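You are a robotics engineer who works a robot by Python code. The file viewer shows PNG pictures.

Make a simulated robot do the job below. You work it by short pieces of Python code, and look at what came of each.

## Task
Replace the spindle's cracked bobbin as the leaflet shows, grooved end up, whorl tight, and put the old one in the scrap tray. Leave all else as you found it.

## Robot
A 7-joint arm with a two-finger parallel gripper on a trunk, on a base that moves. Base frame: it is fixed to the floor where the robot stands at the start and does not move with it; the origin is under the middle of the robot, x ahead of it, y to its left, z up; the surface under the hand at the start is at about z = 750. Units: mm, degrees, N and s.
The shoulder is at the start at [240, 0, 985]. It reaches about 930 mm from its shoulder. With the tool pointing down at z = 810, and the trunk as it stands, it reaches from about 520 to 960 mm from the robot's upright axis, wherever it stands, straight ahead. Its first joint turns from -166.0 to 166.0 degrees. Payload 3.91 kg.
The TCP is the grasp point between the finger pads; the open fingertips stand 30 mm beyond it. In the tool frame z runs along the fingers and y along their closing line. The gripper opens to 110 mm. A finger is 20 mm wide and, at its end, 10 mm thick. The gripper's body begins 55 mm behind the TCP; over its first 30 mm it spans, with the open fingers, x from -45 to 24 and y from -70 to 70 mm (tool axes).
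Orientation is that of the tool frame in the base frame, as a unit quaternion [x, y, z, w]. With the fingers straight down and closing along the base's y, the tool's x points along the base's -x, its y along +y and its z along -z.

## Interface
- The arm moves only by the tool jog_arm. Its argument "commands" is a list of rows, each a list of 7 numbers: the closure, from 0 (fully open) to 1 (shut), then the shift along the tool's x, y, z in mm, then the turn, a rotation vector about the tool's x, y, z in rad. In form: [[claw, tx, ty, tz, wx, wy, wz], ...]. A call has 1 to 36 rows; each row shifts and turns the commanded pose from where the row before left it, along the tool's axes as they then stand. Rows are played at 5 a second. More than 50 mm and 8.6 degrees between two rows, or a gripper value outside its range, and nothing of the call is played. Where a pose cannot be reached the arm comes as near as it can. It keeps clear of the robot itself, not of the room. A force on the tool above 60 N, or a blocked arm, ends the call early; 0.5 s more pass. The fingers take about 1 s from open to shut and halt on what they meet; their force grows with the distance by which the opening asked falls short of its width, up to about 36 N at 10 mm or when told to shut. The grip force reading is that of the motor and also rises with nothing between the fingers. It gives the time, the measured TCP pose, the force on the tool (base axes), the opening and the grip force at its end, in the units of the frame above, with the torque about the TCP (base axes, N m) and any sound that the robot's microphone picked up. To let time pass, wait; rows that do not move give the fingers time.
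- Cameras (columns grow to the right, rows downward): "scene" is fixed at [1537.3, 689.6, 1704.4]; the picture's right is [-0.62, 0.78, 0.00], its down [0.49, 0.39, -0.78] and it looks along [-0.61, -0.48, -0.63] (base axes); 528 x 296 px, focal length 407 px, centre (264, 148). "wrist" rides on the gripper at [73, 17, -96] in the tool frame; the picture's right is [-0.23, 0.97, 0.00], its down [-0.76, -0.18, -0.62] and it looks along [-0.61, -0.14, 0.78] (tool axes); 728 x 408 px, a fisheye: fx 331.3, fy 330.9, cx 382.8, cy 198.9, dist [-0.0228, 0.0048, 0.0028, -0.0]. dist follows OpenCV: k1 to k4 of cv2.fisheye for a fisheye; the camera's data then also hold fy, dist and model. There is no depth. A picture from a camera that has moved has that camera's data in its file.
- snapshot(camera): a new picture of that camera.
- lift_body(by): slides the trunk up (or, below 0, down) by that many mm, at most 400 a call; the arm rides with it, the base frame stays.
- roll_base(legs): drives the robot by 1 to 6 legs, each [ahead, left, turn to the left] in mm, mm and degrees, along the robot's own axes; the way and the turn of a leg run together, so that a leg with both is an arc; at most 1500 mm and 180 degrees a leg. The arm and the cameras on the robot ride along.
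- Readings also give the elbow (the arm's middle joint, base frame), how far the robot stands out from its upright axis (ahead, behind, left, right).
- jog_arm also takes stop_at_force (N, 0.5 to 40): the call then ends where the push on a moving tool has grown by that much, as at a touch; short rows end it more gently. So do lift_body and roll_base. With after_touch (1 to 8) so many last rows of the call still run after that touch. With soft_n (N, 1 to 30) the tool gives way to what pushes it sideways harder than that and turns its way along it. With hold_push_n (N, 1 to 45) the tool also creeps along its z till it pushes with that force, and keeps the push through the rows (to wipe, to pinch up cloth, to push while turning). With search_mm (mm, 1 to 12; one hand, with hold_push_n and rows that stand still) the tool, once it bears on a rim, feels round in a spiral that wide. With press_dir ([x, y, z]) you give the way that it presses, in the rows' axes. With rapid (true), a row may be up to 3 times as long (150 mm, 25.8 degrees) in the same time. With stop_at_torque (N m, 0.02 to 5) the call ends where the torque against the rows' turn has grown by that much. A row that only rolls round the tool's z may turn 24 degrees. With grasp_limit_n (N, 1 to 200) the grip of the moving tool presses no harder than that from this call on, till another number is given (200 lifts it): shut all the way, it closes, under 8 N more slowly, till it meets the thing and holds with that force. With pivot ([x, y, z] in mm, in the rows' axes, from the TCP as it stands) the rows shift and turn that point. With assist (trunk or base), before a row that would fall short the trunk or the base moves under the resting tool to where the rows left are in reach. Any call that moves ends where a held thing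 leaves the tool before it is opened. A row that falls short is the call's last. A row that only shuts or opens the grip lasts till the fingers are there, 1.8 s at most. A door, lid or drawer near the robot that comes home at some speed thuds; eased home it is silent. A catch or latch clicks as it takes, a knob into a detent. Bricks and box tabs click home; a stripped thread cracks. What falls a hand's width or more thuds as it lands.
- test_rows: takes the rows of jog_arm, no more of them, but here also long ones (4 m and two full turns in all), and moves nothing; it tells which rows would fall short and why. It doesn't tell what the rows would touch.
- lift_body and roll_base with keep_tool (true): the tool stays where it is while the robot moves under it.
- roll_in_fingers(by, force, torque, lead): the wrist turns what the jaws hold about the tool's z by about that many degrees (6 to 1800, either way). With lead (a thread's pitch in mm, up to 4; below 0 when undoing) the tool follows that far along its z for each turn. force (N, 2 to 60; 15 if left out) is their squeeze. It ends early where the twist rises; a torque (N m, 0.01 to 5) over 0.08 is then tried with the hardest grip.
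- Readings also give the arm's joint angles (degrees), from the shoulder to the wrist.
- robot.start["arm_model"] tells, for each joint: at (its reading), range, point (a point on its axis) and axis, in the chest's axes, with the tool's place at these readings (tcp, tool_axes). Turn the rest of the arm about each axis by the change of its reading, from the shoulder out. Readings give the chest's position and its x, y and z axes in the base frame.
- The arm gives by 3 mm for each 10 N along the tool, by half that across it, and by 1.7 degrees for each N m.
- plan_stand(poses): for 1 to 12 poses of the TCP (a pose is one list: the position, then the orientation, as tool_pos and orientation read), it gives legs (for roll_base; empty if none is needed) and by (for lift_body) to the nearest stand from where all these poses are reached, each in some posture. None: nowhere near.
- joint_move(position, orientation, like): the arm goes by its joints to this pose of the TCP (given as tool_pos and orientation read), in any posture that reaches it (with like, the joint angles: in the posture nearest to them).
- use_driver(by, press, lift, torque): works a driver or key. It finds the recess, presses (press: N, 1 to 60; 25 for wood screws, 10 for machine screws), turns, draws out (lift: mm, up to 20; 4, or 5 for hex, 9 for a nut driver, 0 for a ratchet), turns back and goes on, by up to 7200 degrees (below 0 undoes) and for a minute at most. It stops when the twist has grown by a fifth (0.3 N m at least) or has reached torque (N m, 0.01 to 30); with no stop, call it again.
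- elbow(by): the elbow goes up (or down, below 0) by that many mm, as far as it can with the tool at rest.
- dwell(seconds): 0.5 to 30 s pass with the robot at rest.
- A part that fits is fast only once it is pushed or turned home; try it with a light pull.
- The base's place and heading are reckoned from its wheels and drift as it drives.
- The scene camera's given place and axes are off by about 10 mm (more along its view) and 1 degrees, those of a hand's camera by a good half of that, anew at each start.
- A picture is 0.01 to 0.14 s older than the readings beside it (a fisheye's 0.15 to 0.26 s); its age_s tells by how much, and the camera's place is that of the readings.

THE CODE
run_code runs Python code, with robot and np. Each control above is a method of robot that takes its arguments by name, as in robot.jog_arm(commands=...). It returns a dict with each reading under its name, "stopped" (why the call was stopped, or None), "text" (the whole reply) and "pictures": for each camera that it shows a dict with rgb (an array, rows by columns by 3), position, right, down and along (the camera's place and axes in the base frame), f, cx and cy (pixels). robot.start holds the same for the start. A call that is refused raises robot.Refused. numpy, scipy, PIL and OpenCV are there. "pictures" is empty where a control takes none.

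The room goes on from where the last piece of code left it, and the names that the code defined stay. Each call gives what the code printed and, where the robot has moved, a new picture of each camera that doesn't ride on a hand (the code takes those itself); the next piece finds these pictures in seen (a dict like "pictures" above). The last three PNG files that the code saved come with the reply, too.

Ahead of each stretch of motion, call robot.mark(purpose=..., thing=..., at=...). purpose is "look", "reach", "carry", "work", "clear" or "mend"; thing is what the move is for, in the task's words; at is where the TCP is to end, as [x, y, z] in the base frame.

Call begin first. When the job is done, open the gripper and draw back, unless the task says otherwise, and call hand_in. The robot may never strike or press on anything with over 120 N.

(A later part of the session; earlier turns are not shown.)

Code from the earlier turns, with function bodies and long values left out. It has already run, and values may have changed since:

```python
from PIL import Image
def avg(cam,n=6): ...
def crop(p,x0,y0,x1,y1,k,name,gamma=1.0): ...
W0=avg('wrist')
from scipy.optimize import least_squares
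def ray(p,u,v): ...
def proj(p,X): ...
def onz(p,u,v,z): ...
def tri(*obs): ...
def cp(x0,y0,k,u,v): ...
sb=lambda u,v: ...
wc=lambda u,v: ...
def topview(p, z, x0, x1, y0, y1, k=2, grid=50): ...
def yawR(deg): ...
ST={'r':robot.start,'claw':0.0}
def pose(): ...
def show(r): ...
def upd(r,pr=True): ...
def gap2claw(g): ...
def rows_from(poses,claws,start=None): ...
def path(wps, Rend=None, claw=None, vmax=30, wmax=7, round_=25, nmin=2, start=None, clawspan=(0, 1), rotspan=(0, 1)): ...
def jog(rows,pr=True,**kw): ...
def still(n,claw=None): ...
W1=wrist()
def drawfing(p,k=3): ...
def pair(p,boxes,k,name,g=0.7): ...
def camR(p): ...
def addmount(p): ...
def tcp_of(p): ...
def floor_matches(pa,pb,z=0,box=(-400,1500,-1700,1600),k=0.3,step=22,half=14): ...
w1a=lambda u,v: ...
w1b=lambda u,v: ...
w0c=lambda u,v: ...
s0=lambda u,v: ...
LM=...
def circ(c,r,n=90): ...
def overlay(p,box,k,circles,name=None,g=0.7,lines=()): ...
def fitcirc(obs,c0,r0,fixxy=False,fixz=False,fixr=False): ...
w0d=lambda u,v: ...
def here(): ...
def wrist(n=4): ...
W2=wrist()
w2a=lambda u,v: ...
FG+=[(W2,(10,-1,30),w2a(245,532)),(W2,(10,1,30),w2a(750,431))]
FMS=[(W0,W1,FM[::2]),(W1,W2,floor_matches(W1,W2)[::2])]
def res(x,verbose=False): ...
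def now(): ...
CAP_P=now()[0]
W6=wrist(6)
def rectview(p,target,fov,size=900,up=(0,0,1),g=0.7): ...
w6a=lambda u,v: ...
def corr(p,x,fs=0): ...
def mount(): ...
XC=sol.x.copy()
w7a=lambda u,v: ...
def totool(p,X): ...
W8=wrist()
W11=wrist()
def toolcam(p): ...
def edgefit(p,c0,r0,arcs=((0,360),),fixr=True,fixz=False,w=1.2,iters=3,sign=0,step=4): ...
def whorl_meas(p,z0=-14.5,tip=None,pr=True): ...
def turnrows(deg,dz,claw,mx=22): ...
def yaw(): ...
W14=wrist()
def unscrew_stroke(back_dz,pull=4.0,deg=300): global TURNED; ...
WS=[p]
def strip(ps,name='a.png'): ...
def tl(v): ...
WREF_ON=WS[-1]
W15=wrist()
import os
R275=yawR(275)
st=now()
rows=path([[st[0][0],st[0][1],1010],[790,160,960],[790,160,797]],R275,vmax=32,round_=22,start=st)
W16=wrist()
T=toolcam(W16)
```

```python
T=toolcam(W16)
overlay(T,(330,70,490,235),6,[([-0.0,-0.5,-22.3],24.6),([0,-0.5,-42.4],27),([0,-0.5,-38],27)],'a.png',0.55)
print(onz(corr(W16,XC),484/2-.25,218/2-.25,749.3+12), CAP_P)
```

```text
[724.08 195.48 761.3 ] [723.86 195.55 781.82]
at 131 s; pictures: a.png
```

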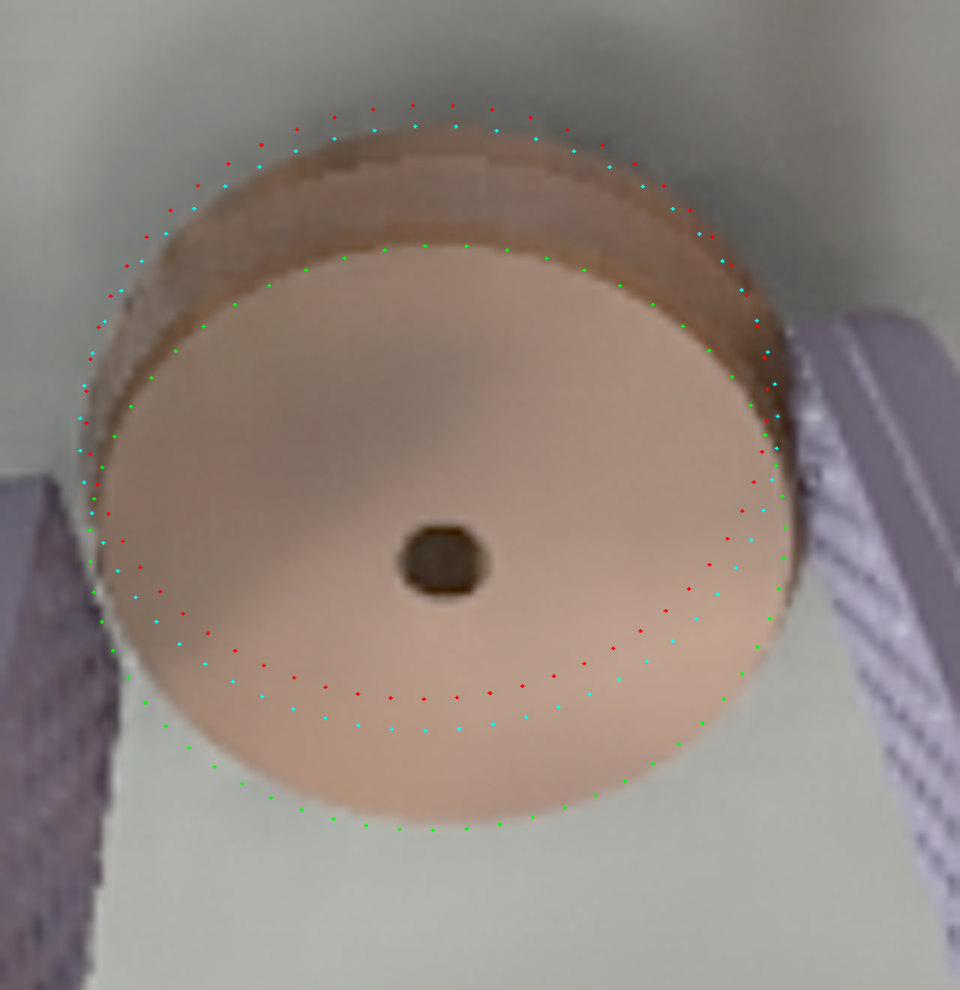

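```python
R180=yawR(180)
robot.mark(purpose='clear',thing='whorl',at=[790,162,850])
c=gap2claw(66); ST['claw']=c
st=now()
rows=[[c,0,0,0.5,0,0,0]]+path([[790,162,900],[720,130,1000],[609,86.3,1000],[609,86.3,975]],R180,gap2claw(60),vmax=36,wmax=8,round_=50,start=(st[0]-[0,0,.5],st[1]),rotspan=(0.12,0.9),clawspan=(0.3,0.32))+still(1,gap2claw(60))
print(robot.test_rows(commands=rows)['text'],len(rows))
n0=5
jog(rows[:1],pr=False) if False else None
robot.mark(purpose='reach',thing='cracked bobbin',at=[609,86.3,975])
jog(rows)
W17=wrist(); C17=corr(W17,XC); print(now()[0])
Image.fromarray(W17['rgb']).resize((1456,816),Image.LANCZOS).save('w.png')
overlay(C17,(300,20,500,220),5,[([609.4,86.4,901],21),([609.4,86.4,886],28),([609.4,86.4,936.4],2)],'a.png');
```

```text
every row is in reach 23
t 136.6 pos [607.7  87.5 973.6] ypr [-179.66   -0.23   -0.23] F [-0.9, 0.1, 0.1] T [-0.04, -0.02, -0.01] gap 59.6 gf 0.2 stop None
    {'joint angles': [-77.3, 94.2, 86.4, 127.7, 84.4, 90.5, -50.9], "joints allow a turn about the tool's z of": [220.0, -120.0]}
[607.5   86.63 974.1 ]
at 137 s; pictures: scene, w.png, a.png
```

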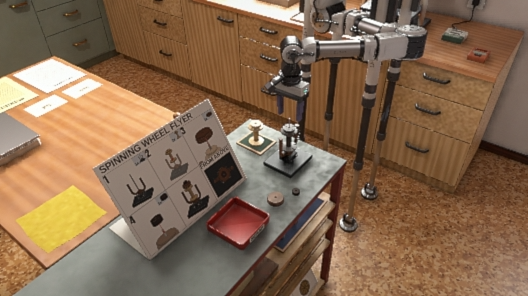

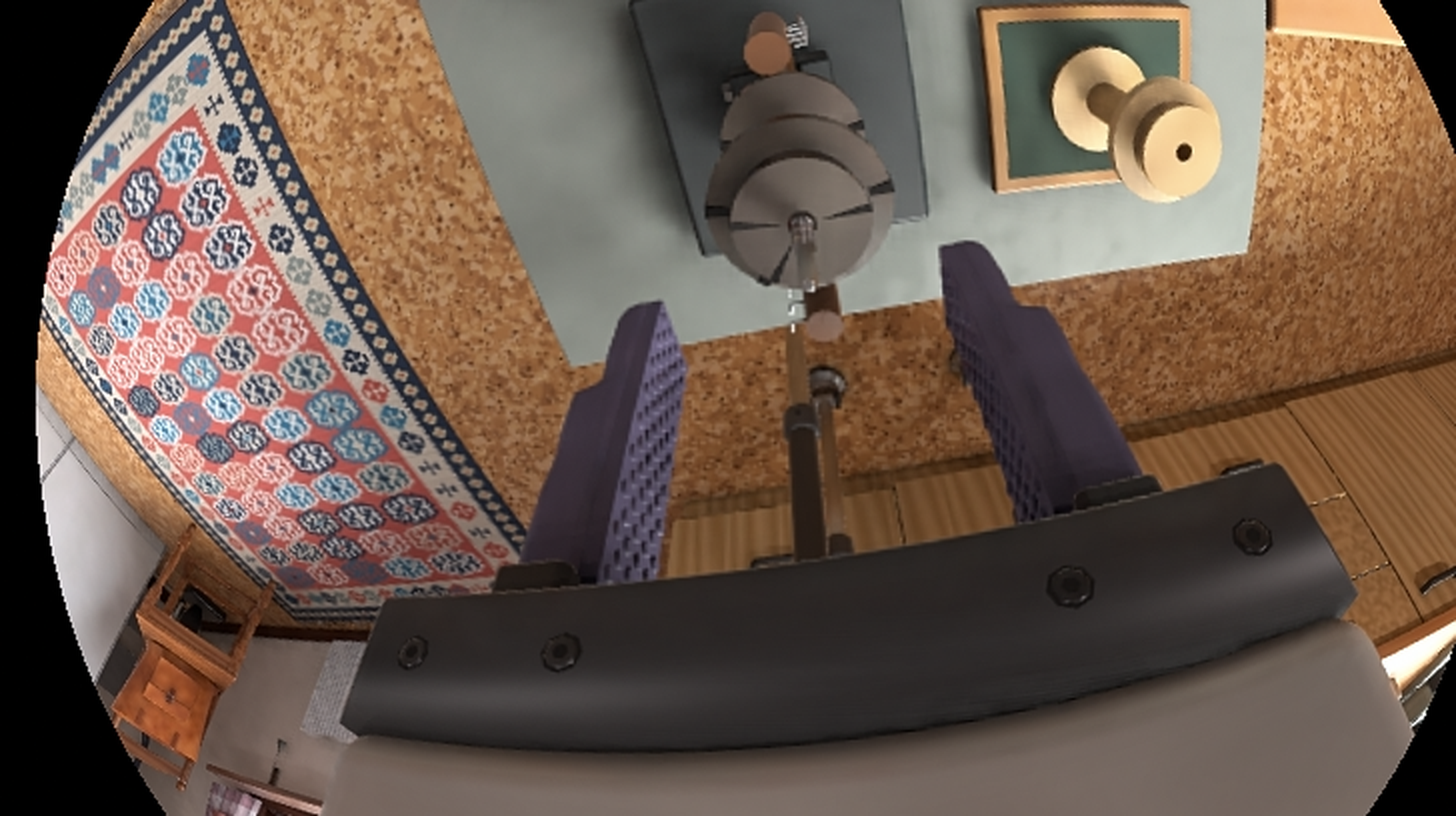

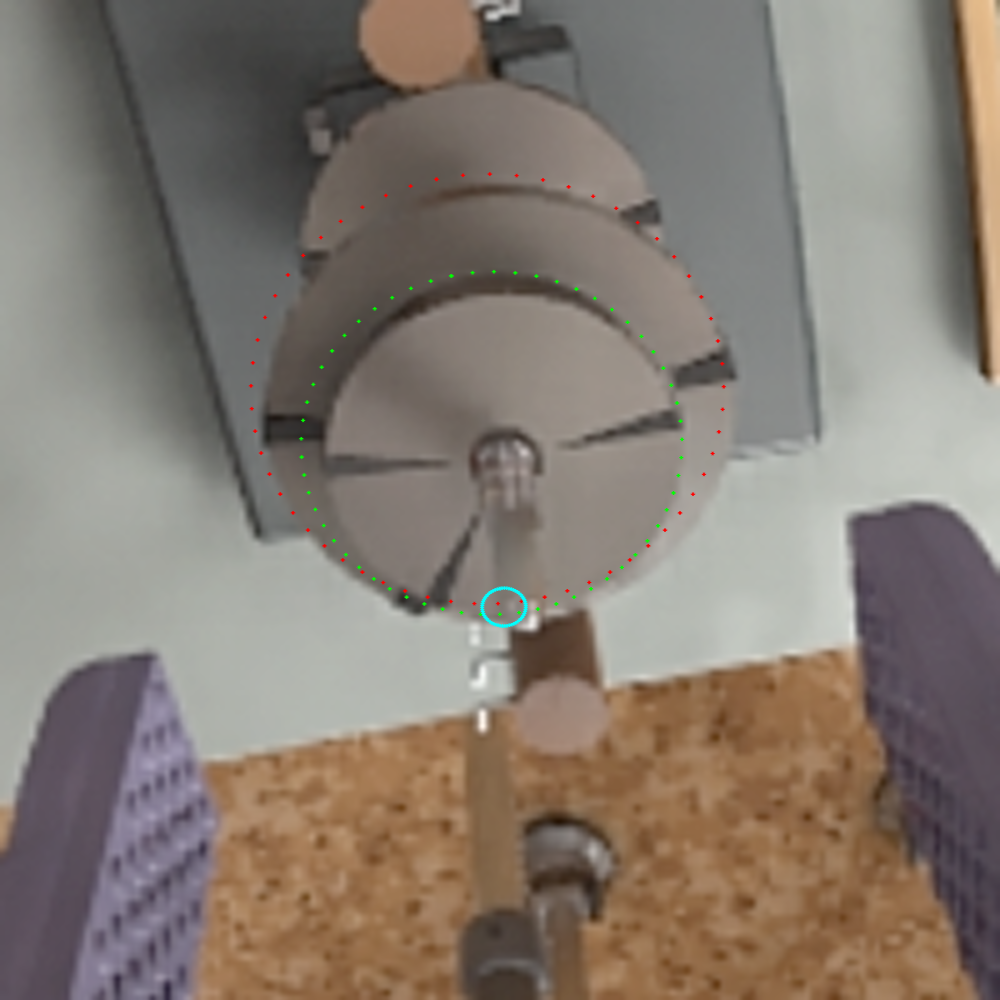

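```python
crop(W17,360,0,440,180,7,'a.png',0.7)
crop(W17,480,0,620,110,9,'b.png',1.2)
crop(W15,300,60,500,260,6,'c.png',0.7);
```

```text
at 137 s; pictures: a.png, b.png, c.png
```

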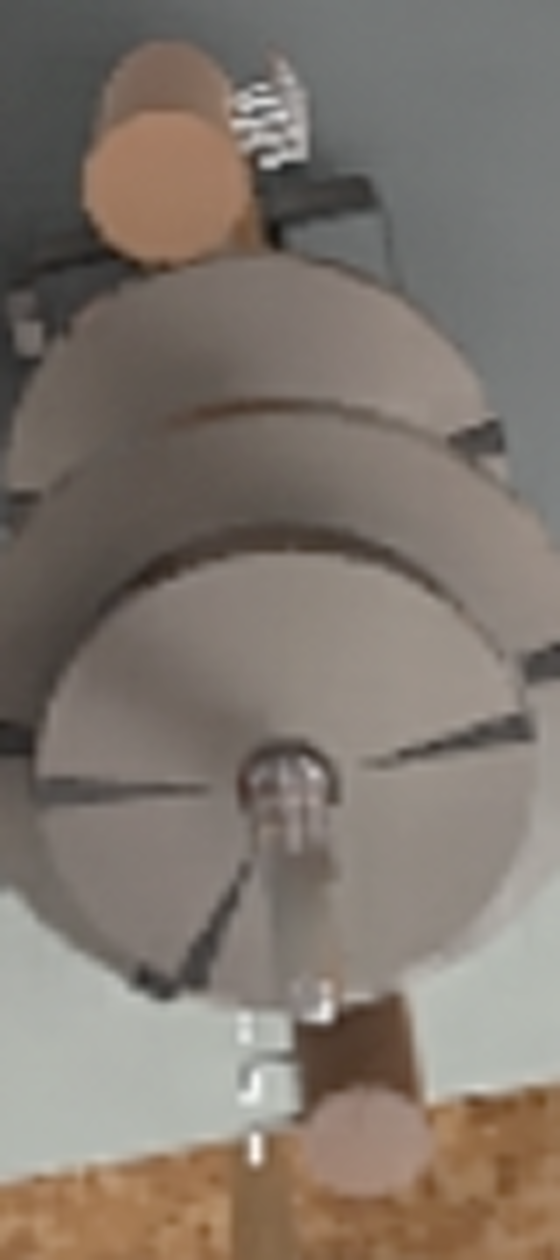

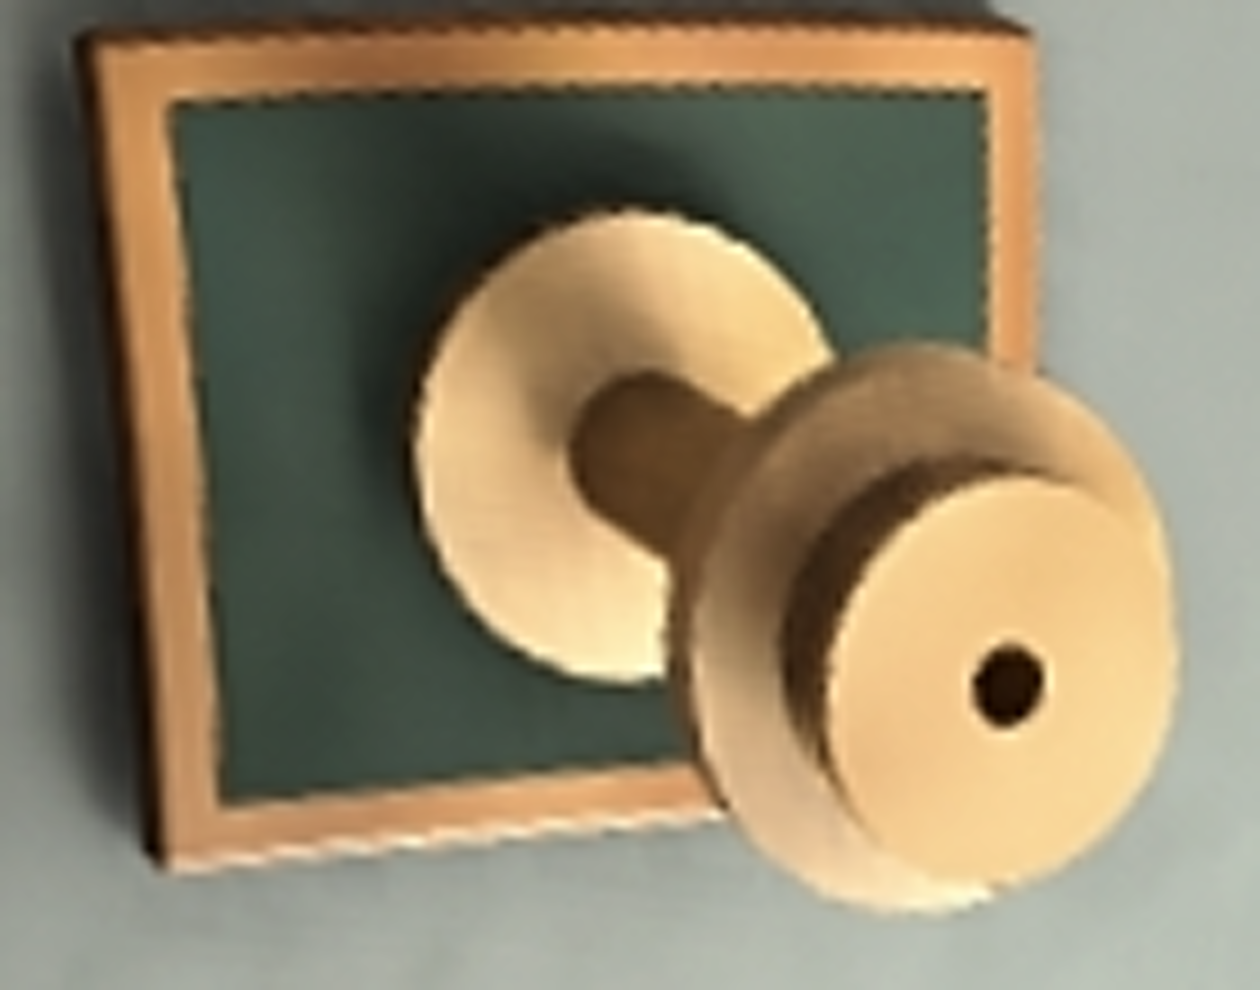

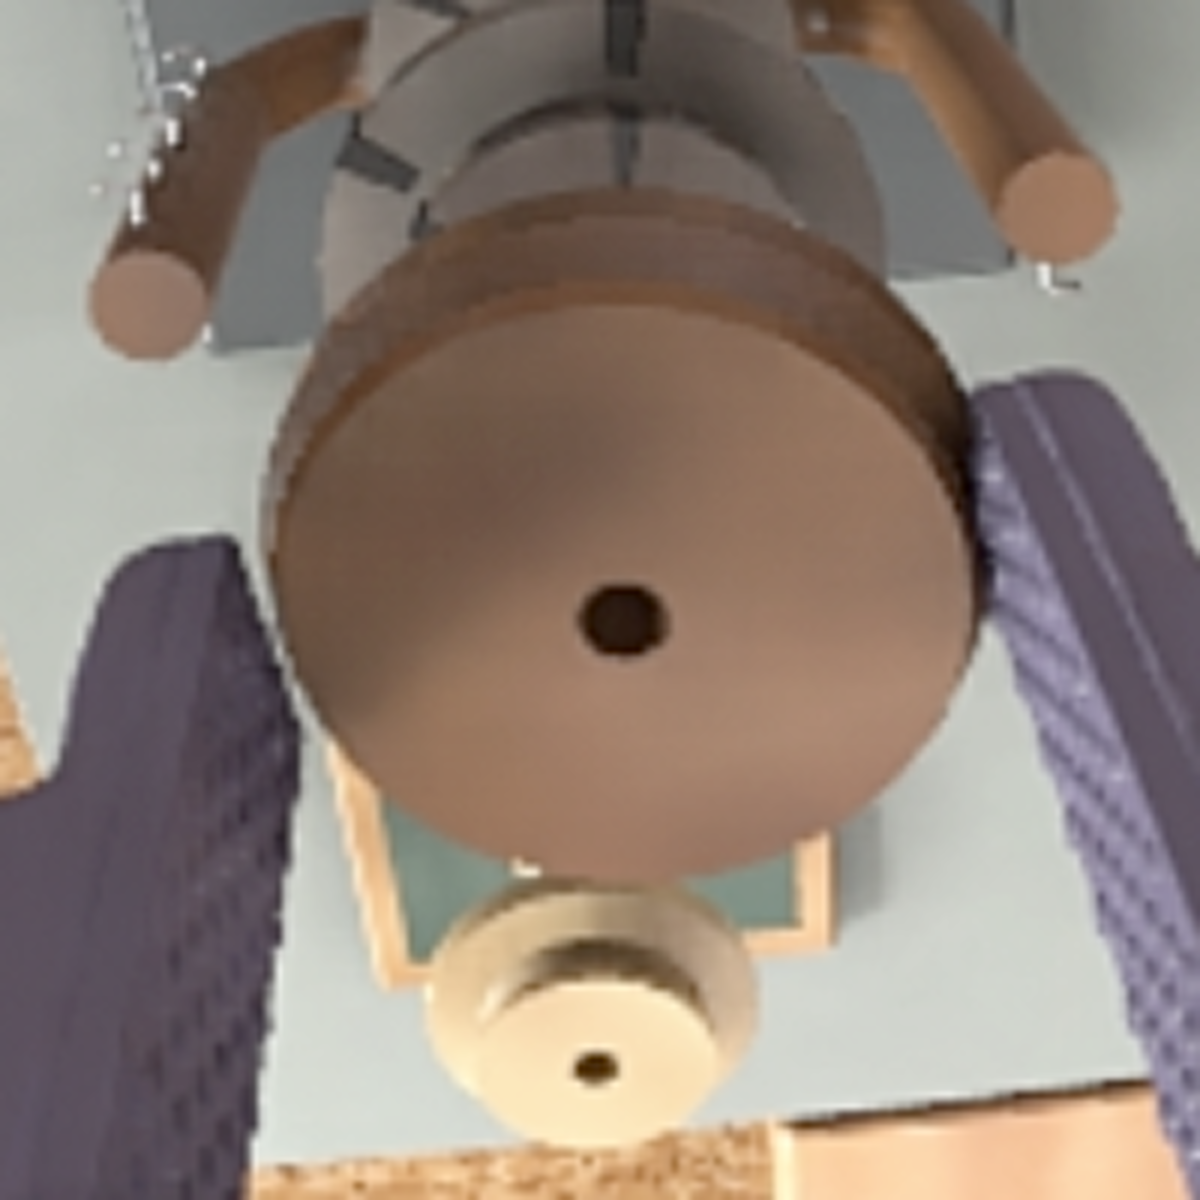

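```python
a17=lambda u,v:cp(360,0,7,u,v); b17=lambda u,v:cp(480,0,9,u,v); c15=lambda u,v:cp(300,60,6,u,v)
PICS=[W0,W1,W2,W6,W15,W17]
LM['tip'].append((W17,a17(312,998)))
LM['armtop']+=[(W17,a17(366,1140)),(W15,c15(148,304))]
LM['arm2']+=[(W17,a17(166,186)),(W15,c15(1059,207))]
LM['hole']+=[(W17,b17(1009,685)),(W15,c15(595,1068))]
LM['m3'].append((W17,b17(170,102))); LM['m2'].append((W17,b17(219,803)))
LM['m4']=[(W17,b17(987,92)),(W6,w6a(463,617)),(W15,c15(797,925))]
LM['m1'].append((W15,c15(410,962)))
FMS=[(a,b,F[::3]) for a,b,F in FMS]
def res(x,verbose=False):
    C={}; out=[x[:3]/6,x[3:6]/0.8,[x[6]/1.0,x[7]/1.0,x[8]/0.7]]
    for i,p in enumerate(PICS):
        n=x[9+6*i:15+6*i]; C[id(p)]=corr(corr(p,n),x); out+= [n[:3]/(1.5 if i in (1,2,3) else 0.9),n[3:]/0.15]
    for n,obs in LM.items():
        X,_=tri(*[(C[id(p)],)+tuple(uv) for p,uv in obs]); e=np.concatenate([proj(C[id(p)],X)[0]-uv for p,uv in obs]); out.append(e/0.3)
        if verbose: print(n,X,e); LMX[n]=X
    for p,(a,s,c),uv in FG[:8]:
        t,Rr=tcp_of(p); e=proj(corr(p,x),t+Rr.apply([a+np.sign(a)*x[6],s*(p['gap']/2+x[8]),c+x[7]]))[0]-uv; out.append(e/0.5)
    for pa,pb,F in FMS:
        X=np.array([onz(C[id(pa)],a[0],a[1],0) for a,b in F]); ee=proj(C[id(pb)],X)-np.array([b for a,b in F]); out.append(ee.ravel()/0.2)
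    return np.concatenate(out)
LMX={}
XC_prev=XC.copy()
sol=least_squares(res,np.r_[XC,np.zeros(12)],loss='soft_l1'); XN=sol.x.copy(); print(XC[:9]);print(XN[:9]); res(XN,True)
for i,p in enumerate(PICS): print('tcp',tcp_of(corr(p,XN[9+6*i:15+6*i]))[0],tcp_of(p)[0],p['tcp'][0])
```

```text
[-7.74 -1.81  0.27 -0.75 -0.35 -0.28 -0.33 -0.09  0.33]
[-8.63 -0.79 -0.97 -0.41 -0.07 -0.24 -0.22 -0.01  0.85]
tip [608.47  85.64 937.11] [ 0.16  0.18  0.12 -0.29 -0.54 -0.03  0.09  0.07  0.01 -0.  ]
captop [608.6   85.81 931.13] [-0.04 -0.02 -0.16 -0.07  0.29  0.13]
hole [591.35 -71.36 843.96] [ 0.09 -0.03 -0.25  0.03 -0.03  0.09 -0.02  0.02  0.03 -0.17]
m1 [ 548.95 -120.77  760.23] [-0.09  0.07  0.26 -0.22  0.06  0.18]
m2 [551.23 -18.47 758.1 ] [ 0.06 -0.19 -0.08  0.25 -0.02  0.01]
m3 [633.96 -20.93 757.8 ] [-0.07  0.19  0.35 -0.31  0.34  0.03]
armtop [561.86  86.54 884.  ] [-0.13 -0.02 -0.02  0.17 -0.07  0.13 -0.05 -0.14]
crack [596.31  94.64 824.83] [ 0.05 -0.09 -0.13  0.27  0.08 -0.17]
arm2 [655.27  85.23 883.72] [ 0.01 -0.16  0.01  0.11 -0.04 -0.1  -0.09  0.05]
m4 [ 631.75 -124.73  756.68] [-0.05 -0.09 -0.04 -0.11  0.05  0.04]
tcp [ 531.98   14.82 1086.72] [ 530.95   15.91 1088.09] [ 530.4   15.5 1086.6]
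tcp [ 604.91   91.42 1008.25] [ 605.69   93.67 1006.78] [ 606.1   94.1 1006.9]
tcp [610.15  86.84 951.48] [610.35  87.39 951.44] [609.6  86.  952.3]
tcp [716.36 185.07 939.83] [716.43 184.98 941.21] [716.5 186.3 941.6]
tcp [607.54  85.08 974.4 ] [607.97  84.4  974.96] [608.2  86.7 973.4]
tcp [607.74  86.53 976.2 ] [607.31  85.76 974.59] [607.7  87.5 973.6]
at 137 s; pictures: none, as the robot has not moved
```

```python
for X in (XC_prev,XN):
    XC=X; print([whorl_meas(p,pr=False) for p in (W8,W11,W14,WREF_ON)])
XC=XN
CC={id(p):corr(corr(p,XN[9+6*i:15+6*i]),XN) for i,p in enumerate(PICS)}
C17=CC[id(W17)]; C6=CC[id(W6)]; C1=CC[id(W1)]; C0=CC[id(W0)]; C15=CC[id(W15)]
ax=np.array([608.5,85.75,0])
print('old hole',[onz(C17,*a17(289,785),z) for z in (896,898,900)])
print('old top',edgefit(C17,ax+[0,0,898],20.3,arcs=((-110,110),),fixr=False,fixz=True,w=1.5))
nb=LMX['hole']
print('new top',edgefit(C17,nb,20.3,arcs=((0,360),),fixr=False,fixz=True,w=1.5), edgefit(C6,nb,20.3,arcs=((0,360),),fixr=False,fixz=True,w=1.5))
print('new fl top',fitcirc([(C17,b17(*q)) for q in [(690,660),(735,480),(720,800),(1178,670),(1100,410)]]+[(C6,w6a(*q)) for q in [(330,440),(290,290),(300,590)]],nb-[0,0,12],28,fixxy=True))
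print('new low fl',fitcirc([(C17,b17(*q)) for q in [(415,450),(640,208),(620,682),(490,275),(470,610),(800,300)]]+[(C1,w1b(*q)) for q in [(545,340),(722,535),(367,480),(600,715),(670,400)]],nb-[0,0,80],28))
overlay(C17,(340,0,460,160),7,[(ax+[0,0,898],20.3),(ax+[0,0,885],28),(ax+[0,0,817],28),(LMX['tip'],2)],'a.png')
t17=tcp_of(corr(W17,XN[9+30:15+30]))[0]; print(t17, ax[:2]-t17[:2])
```

```text
[array([ -1.09,   0.14, -13.43]), array([  0.23,   0.1 , -13.32]), array([ -0.62,   0.14, -13.29]), array([ -0.33,   0.17, -13.68])]
[array([ -1.6 ,   0.05, -12.52]), array([ -0.29,   0.02, -12.4 ]), array([ -1.13,   0.03, -12.36]), array([ -0.86,   0.08, -12.72])]
old hole [array([605.75,  85.97, 896.  ]), array([606.64,  85.88, 898.  ]), array([607.54,  85.79, 900.  ])]
old top (array([606.66,  86.09, 898.  ]), 20.39, 0.113, 51)
new top (array([591.32, -71.22, 843.96]), 19.95, 0.068, 81) (array([591.27, -71.4 , 843.96]), 19.93, 0.158, 82)
new fl top (array([591.35, -71.36, 832.77]), np.float64(28.48), 0.67)
new low fl (array([591.11, -71.04, 763.49]), np.float64(28.29), 0.46)
[607.74  86.53 976.2 ] [ 0.76 -0.78]
at 137 s; pictures: a.png
```

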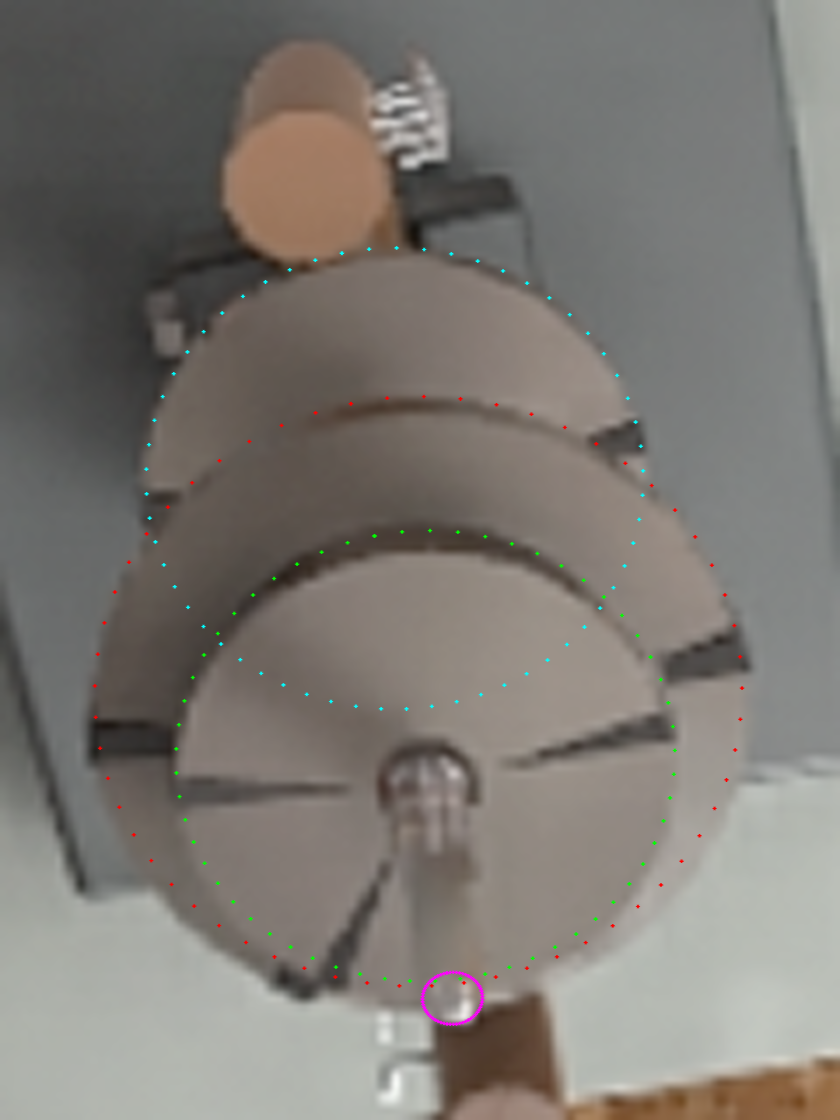

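```python
robot.mark(purpose='reach',thing='cracked bobbin',at=[608.5,85.8,922.5])
st=now(); c=gap2claw(54)
rows=path([st[0]+[0.76,-0.78,-52.8]],st[1],c,vmax=18,start=st,clawspan=(0,0.01))+still(2,c)
jog(rows)
W18=wrist(); print(now()[0]); T=toolcam(W18)
f=edgefit(T,[0,0,-20.5],20.0,arcs=((-60,60),(120,240)),w=1.5,iters=4); print(f)
overlay(T,(320,50,500,240),6,[(f[0],20),(f[0]-[0,0,11.5],28.3),(f[0]+[0,0,35.1],2)],'a.png');
```

```text
t 138.0 pos [609.4  85.2 922.1] ypr [-179.77   -0.23   -0.12] F [0.4, 0.4, -0.7] T [-0.02, -0.01, -0.01] gap 53.7 gf 0.1 stop None
    {'mean force': [0.23, 0.26, -0.02], 'joint angles': [-76.7, 91.0, 93.7, 127.8, 91.4, 86.7, -51.3], "joints allow a turn about the tool's z of": [220.0, -120.0]}
[608.74  84.73 922.21]
(array([  0.75,  -1.18, -21.1 ]), 20.0, 0.054, 58)
at 138 s; pictures: scene, a.png
```

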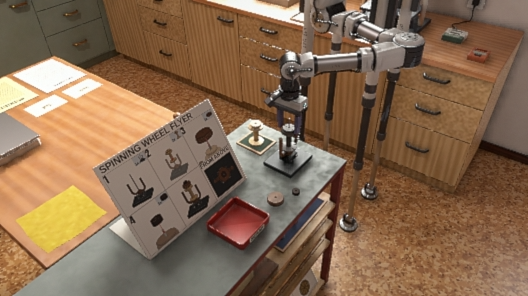

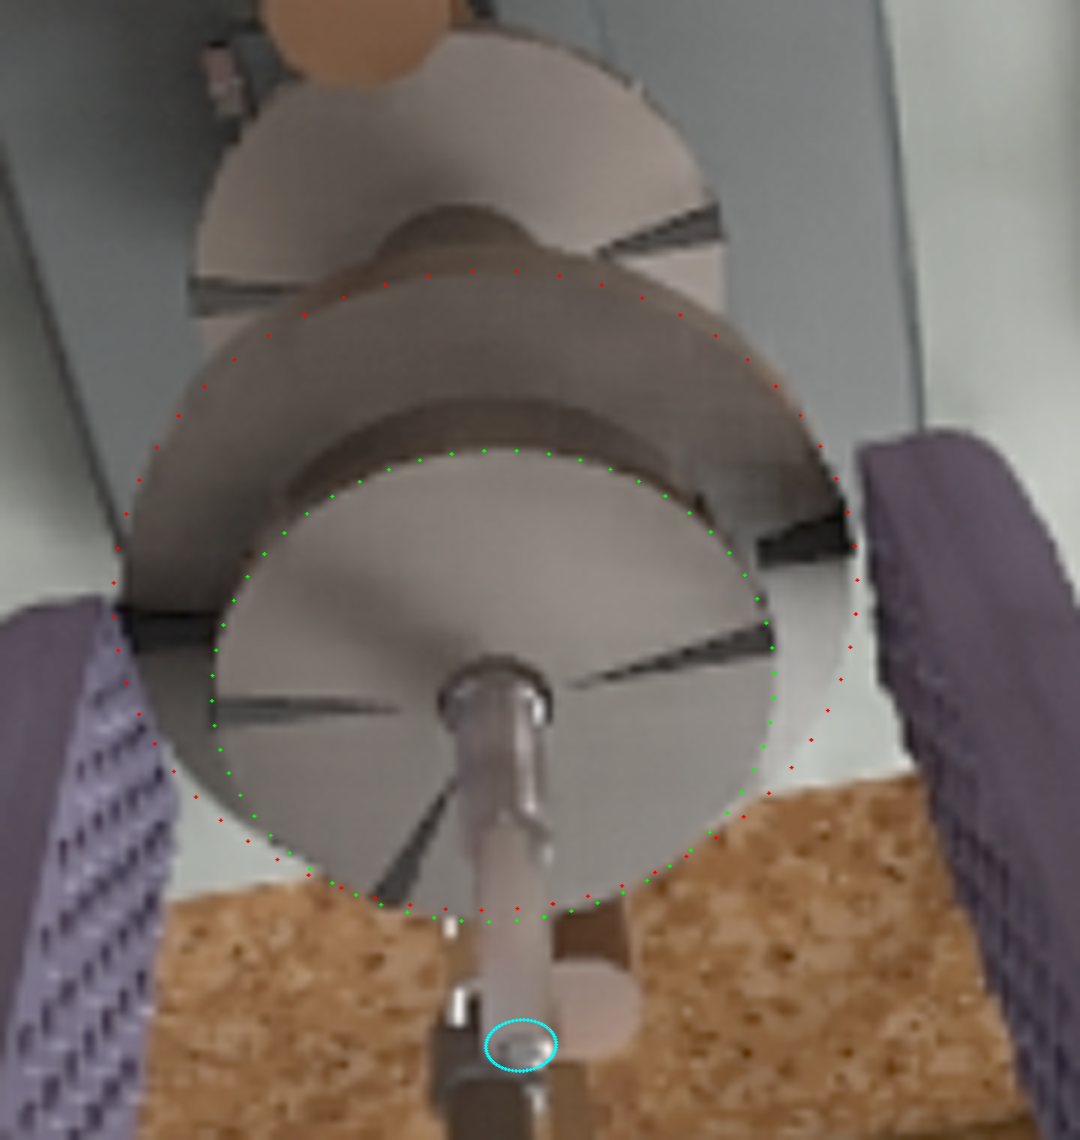

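```python
r=jog([[ST['claw'],-0.7,-1.15,0.8,0,0,0],[1,0,0,0,0,0,0]]+still(3,1),grasp_limit_n=30)
W19=wrist(); T=toolcam(W19); print(now()[0]); f=edgefit(T,[0,0,-20.5],20.0,arcs=((-60,60),(120,240)),w=1.5,iters=4); print(f)
overlay(T,(320,50,500,240),6,[(f[0],20),(f[0]-[0,0,11.5],28.3),(f[0]+[0,0,35.1],2)],'a.png');
```

```text
t 139.9 pos [609.2  86.3 922.2] ypr [-179.77   -0.23   -0.12] F [0.0, 0.4, -0.8] T [0.01, 0.01, -0.02] gap 37.3 gf 27.1 stop None
    {'mean force': [0.02, -0.02, 0.11], 'joint angles': [-76.8, 90.9, 93.9, 127.7, 91.6, 86.6, -51.1], "joints allow a turn about the tool's z of": [220.0, -120.0]}
[608.66  85.82 921.58]
(array([  1.12,  -0.17, -20.01]), 20.0, 0.094, 50)
at 140 s; pictures: scene, a.png
```

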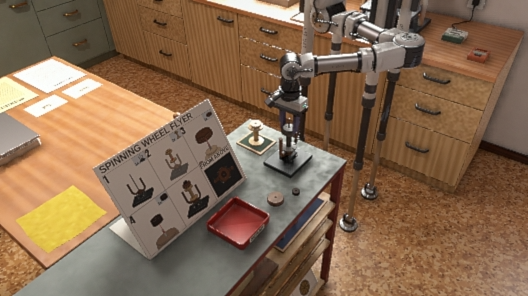

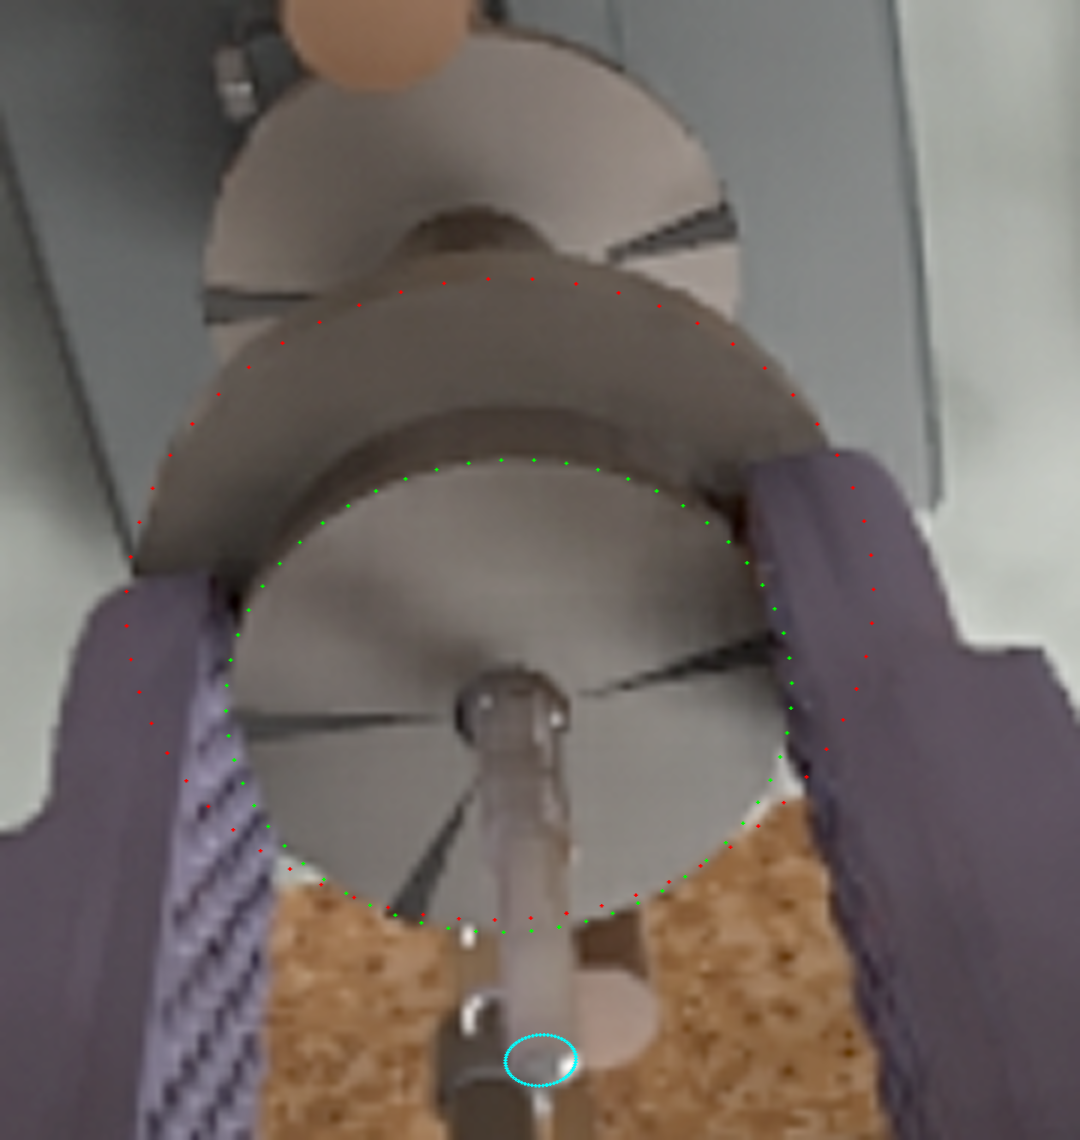

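```python
robot.mark(purpose='work',thing='cracked bobbin: draw it off the spindle',at=[608.5,85.8,1054])
d=np.array(tl([0,0,132]))*0.5+np.array([0,0,-66])
rows=[[1]+list(d/26)+[0,0,0]]*26+still(1,1)
r=jog(rows,stop_at_force=5)
W20=wrist(); T=toolcam(W20); print(now()[0]); f=edgefit(T,[1,0,-20.5],20.0,arcs=((-60,60),(120,240)),w=1.5,iters=4); print(f)
overlay(T,(280,0,540,240),5,[(f[0],20),(f[0]-[0,0,11.5],28.3),(f[0]-[0,0,80.5],28.3)],'a.png');
```

```text
t 145.5 pos [ 610.5   83.7 1054.2] ypr [-179.77   -0.23   -0.12] F [0.0, 0.6, -0.2] T [-0.02, -0.05, -0.03] gap 37.3 gf 27.7 stop None
    {'joint angles': [-76.6, 99.2, 76.6, 124.9, 74.7, 95.7, -50.4], "joints allow a turn about the tool's z of": [220.0, -120.0]}
[ 609.88   83.93 1055.15]
(array([  1.11,  -0.18, -19.93]), 20.0, 0.091, 56)
at 146 s; pictures: scene, a.png
```

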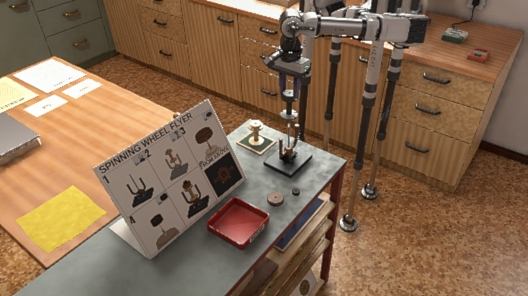

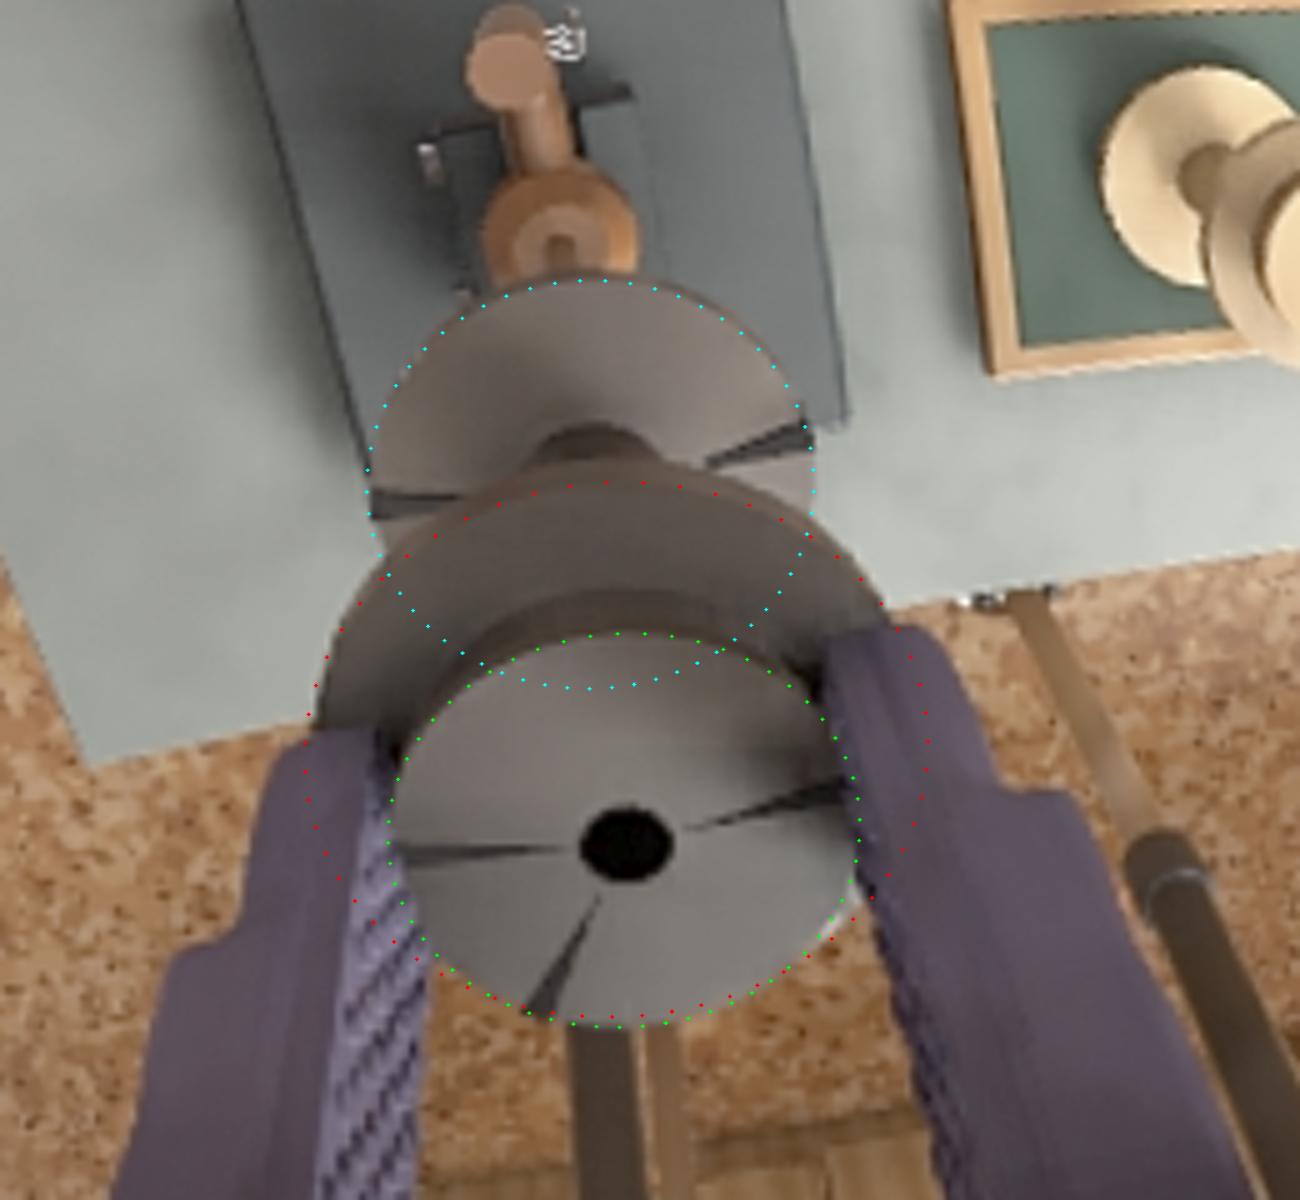

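```python
C16=corr(W16,XC)
h=lambda u,v:(u/2-.25,v/2-.25)
print('rim near-left corner',tri((C6,)+h(876,427),(C16,)+h(1204,166)))
print('rim near-right',tri((C6,)+h(638,465),(C0,)+h(918,460)))
zr=780
for n,p,uv in (('a',C6,(876,427)),('b',C6,(638,465)),('c',C15,(1278,150)),('d',C15,(1412,157)),('e',C16,(1204,166))): print(n,onz(p,*h(*uv),zr))
Image.fromarray(np.hstack([topview(p,zr,820,1060,20,260,2,20) for p in (C6,C15,C16)])).save('a.png')
st=now()
for tx in (915,925,935):
    rows=path([[st[0][0],st[0][1],1075],[tx,135,1040],[tx,135,858]],R180,vmax=36,round_=60,start=st); print(tx,robot.test_rows(commands=rows)['text'],len(rows))
```

```text
rim near-left corner (array([874.09, 197.48, 777.68]), [0.9, 0.9])
rim near-right (array([878.99,  61.98, 771.05]), [0.3, 0.3])
a [873.11 197.19 780.  ]
b [871.29  66.29 780.  ]
c [877.02  62.65 780.  ]
d [1009.48   67.13  780.  ]
e [871.34 198.83 780.  ]
915 every row is in reach 19
925 every row is in reach 19
935 every row is in reach 19
at 146 s; pictures: scene, a.png
```

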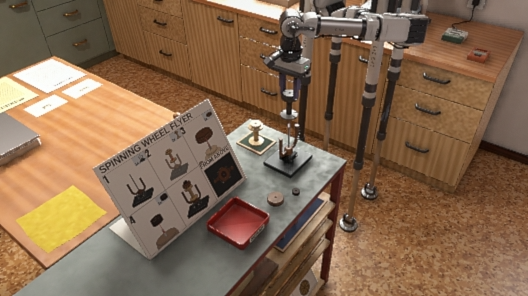

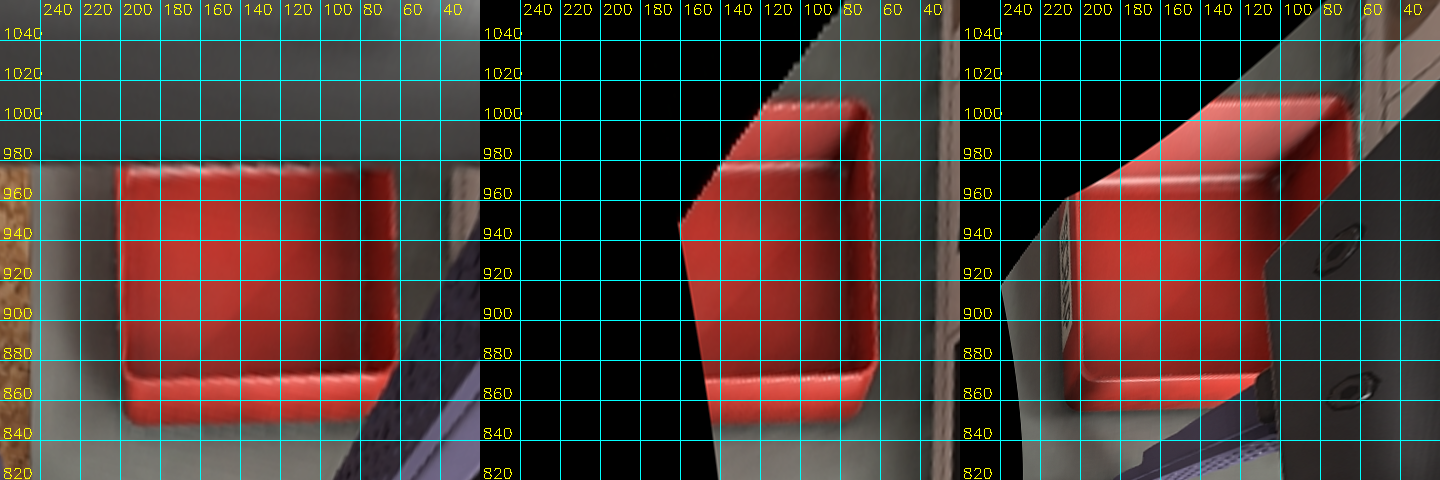

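```python
robot.mark(purpose='carry',thing='cracked bobbin, to the scrap tray',at=[922,134,858])
st=now()
rows=path([[660,92,1065],[922,134,985],[922,134,870]],R180,vmax=36,round_=70,start=st); print(robot.test_rows(commands=rows)['text'],len(rows))
jog(rows)
r=jog([[1,0,0,2.5,0,0,0]]*8,stop_at_force=2.5); print(now()[0])
W21=wrist(2); Image.fromarray(W21['rgb']).resize((1456,816),Image.LANCZOS).save('w.png')
```

```text
every row is in reach 16
t 149.2 pos [921.5 134.7 866.7] ypr [179.89  -0.    -0.11] F [1.2, 0.1, -0.9] T [0.02, -0.01, -0.04] gap 37.3 gf 27.2 stop None
    {'joint angles': [-31.8, 84.8, 94.4, 41.2, 90.2, 83.3, -9.6], "joints allow a turn about the tool's z of": [180.0, -160.0]}
t 150.8 pos [921.  134.8 858.9] ypr [179.89  -0.    -0.11] F [0.2, 0.0, 0.4] T [0.0, -0.01, 0.02] gap 37.3 gf 27.5 stop stopped in row 6: the force on the tool changed by as much as was asked; the commanded pose now lies on the row's line, as far along as the tool got
    {'joint angles': [-31.6, 84.2, 94.6, 40.5, 90.4, 82.8, -9.2], "joints allow a turn about the tool's z of": [180.0, -160.0], 'stopped in row 6': "the force on the tool changed by as much as was asked; the commanded pose now lies on the row's line, as far along as the tool got"}
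[920.82 134.   858.9 ]
at 151 s; pictures: scene, w.png
```

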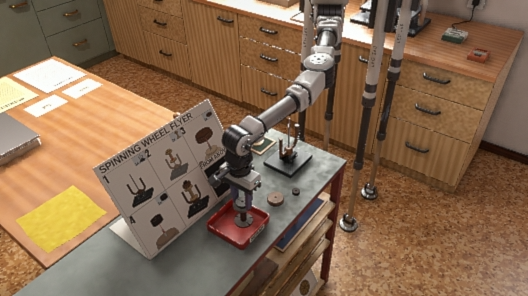

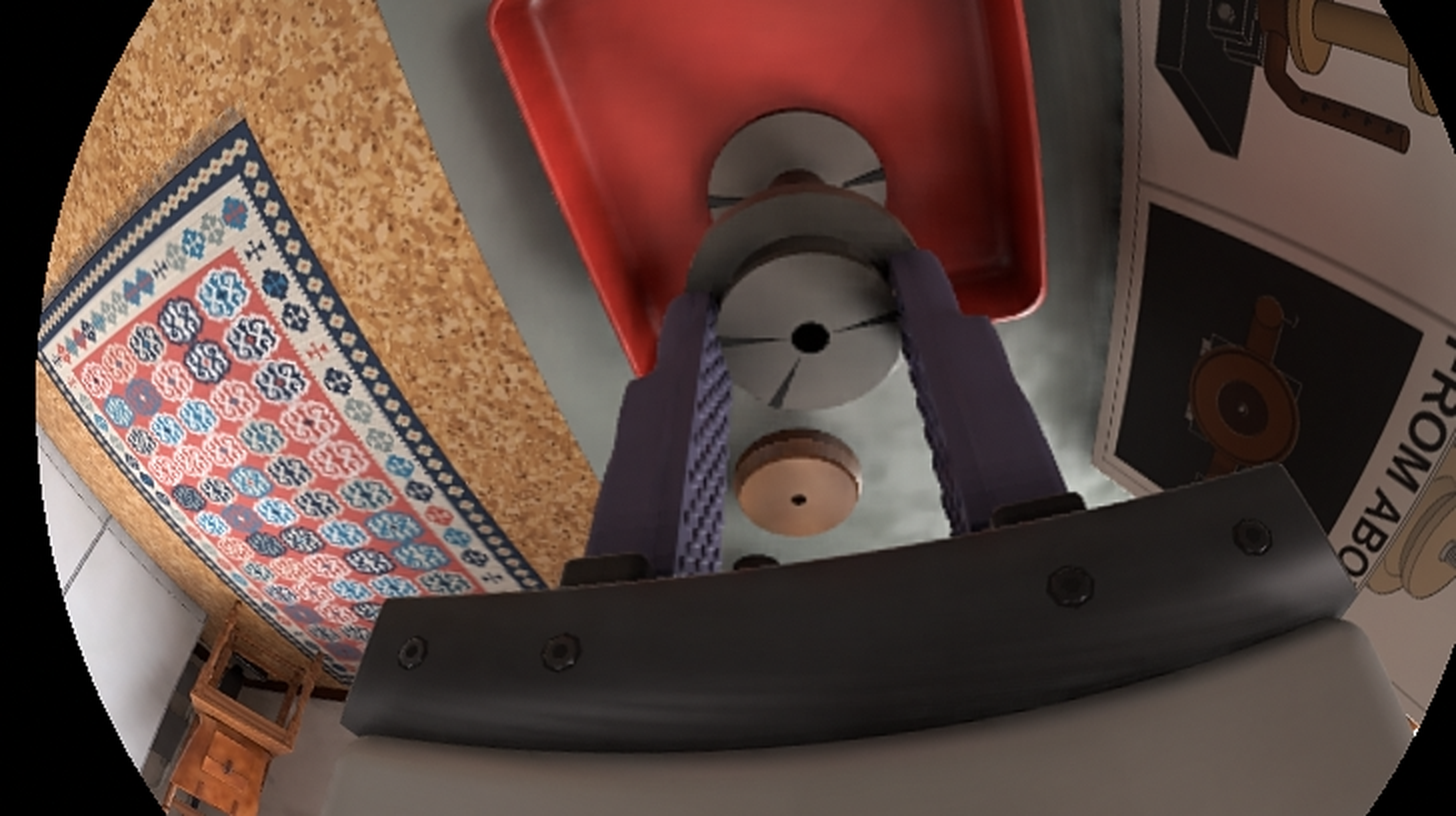

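```python
print('leaflet top corner',tri((C6,)+h(104,700),(C0,)+h(703,575)))
robot.mark(purpose='clear',thing='cracked bobbin',at=[915,134,920])
c=gap2claw(60); ST['claw']=c
st=now()
rows=[[c,0,0,0,0,0,0]]+path([[918,134,950],[640,110,1015],[591.3,-71.3,990],[591.3,-71.3,865]],R180,c,vmax=40,round_=60,start=st)+still(2,c)
print(robot.test_rows(commands=rows)['text'],len(rows))
robot.mark(purpose='reach',thing='new bobbin',at=[591.3,-71.3,865])
jog(rows)
W22=wrist(); print(now()[0]); T=toolcam(W22)
f=edgefit(T,[0,0,-21],20.0,arcs=((-60,60),(120,240)),w=2.5,iters=5); print(f)
overlay(T,(300,30,520,240),6,[(f[0],20),(f[0]-[0,0,11.5],28.3),(f[0]-[0,0,80.5],28.3),(f[0],3.2)],'a.png',1.3);
```

```text
leaflet top corner (array([732.31, -69.81, 993.82]), [16.2, 16.2])
every row is in reach 25
t 156.6 pos [592.6 -70.3 865.6] ypr [-180.      0.23    0.11] F [0.7, -0.3, 0.2] T [0.01, -0.03, -0.03] gap 60.4 gf 0.1 stop None
    {'mean force': [-0.22, 0.59, -0.05], 'joint angles': [-53.0, 90.2, 103.9, 130.2, 99.0, 79.2, -77.9], "joints allow a turn about the tool's z of": [250.0, -100.0]}
[592.06 -70.66 865.84]
(array([  0.13,   0.79, -23.02]), 20.0, 0.052, 59)
at 157 s; pictures: scene, a.png
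```

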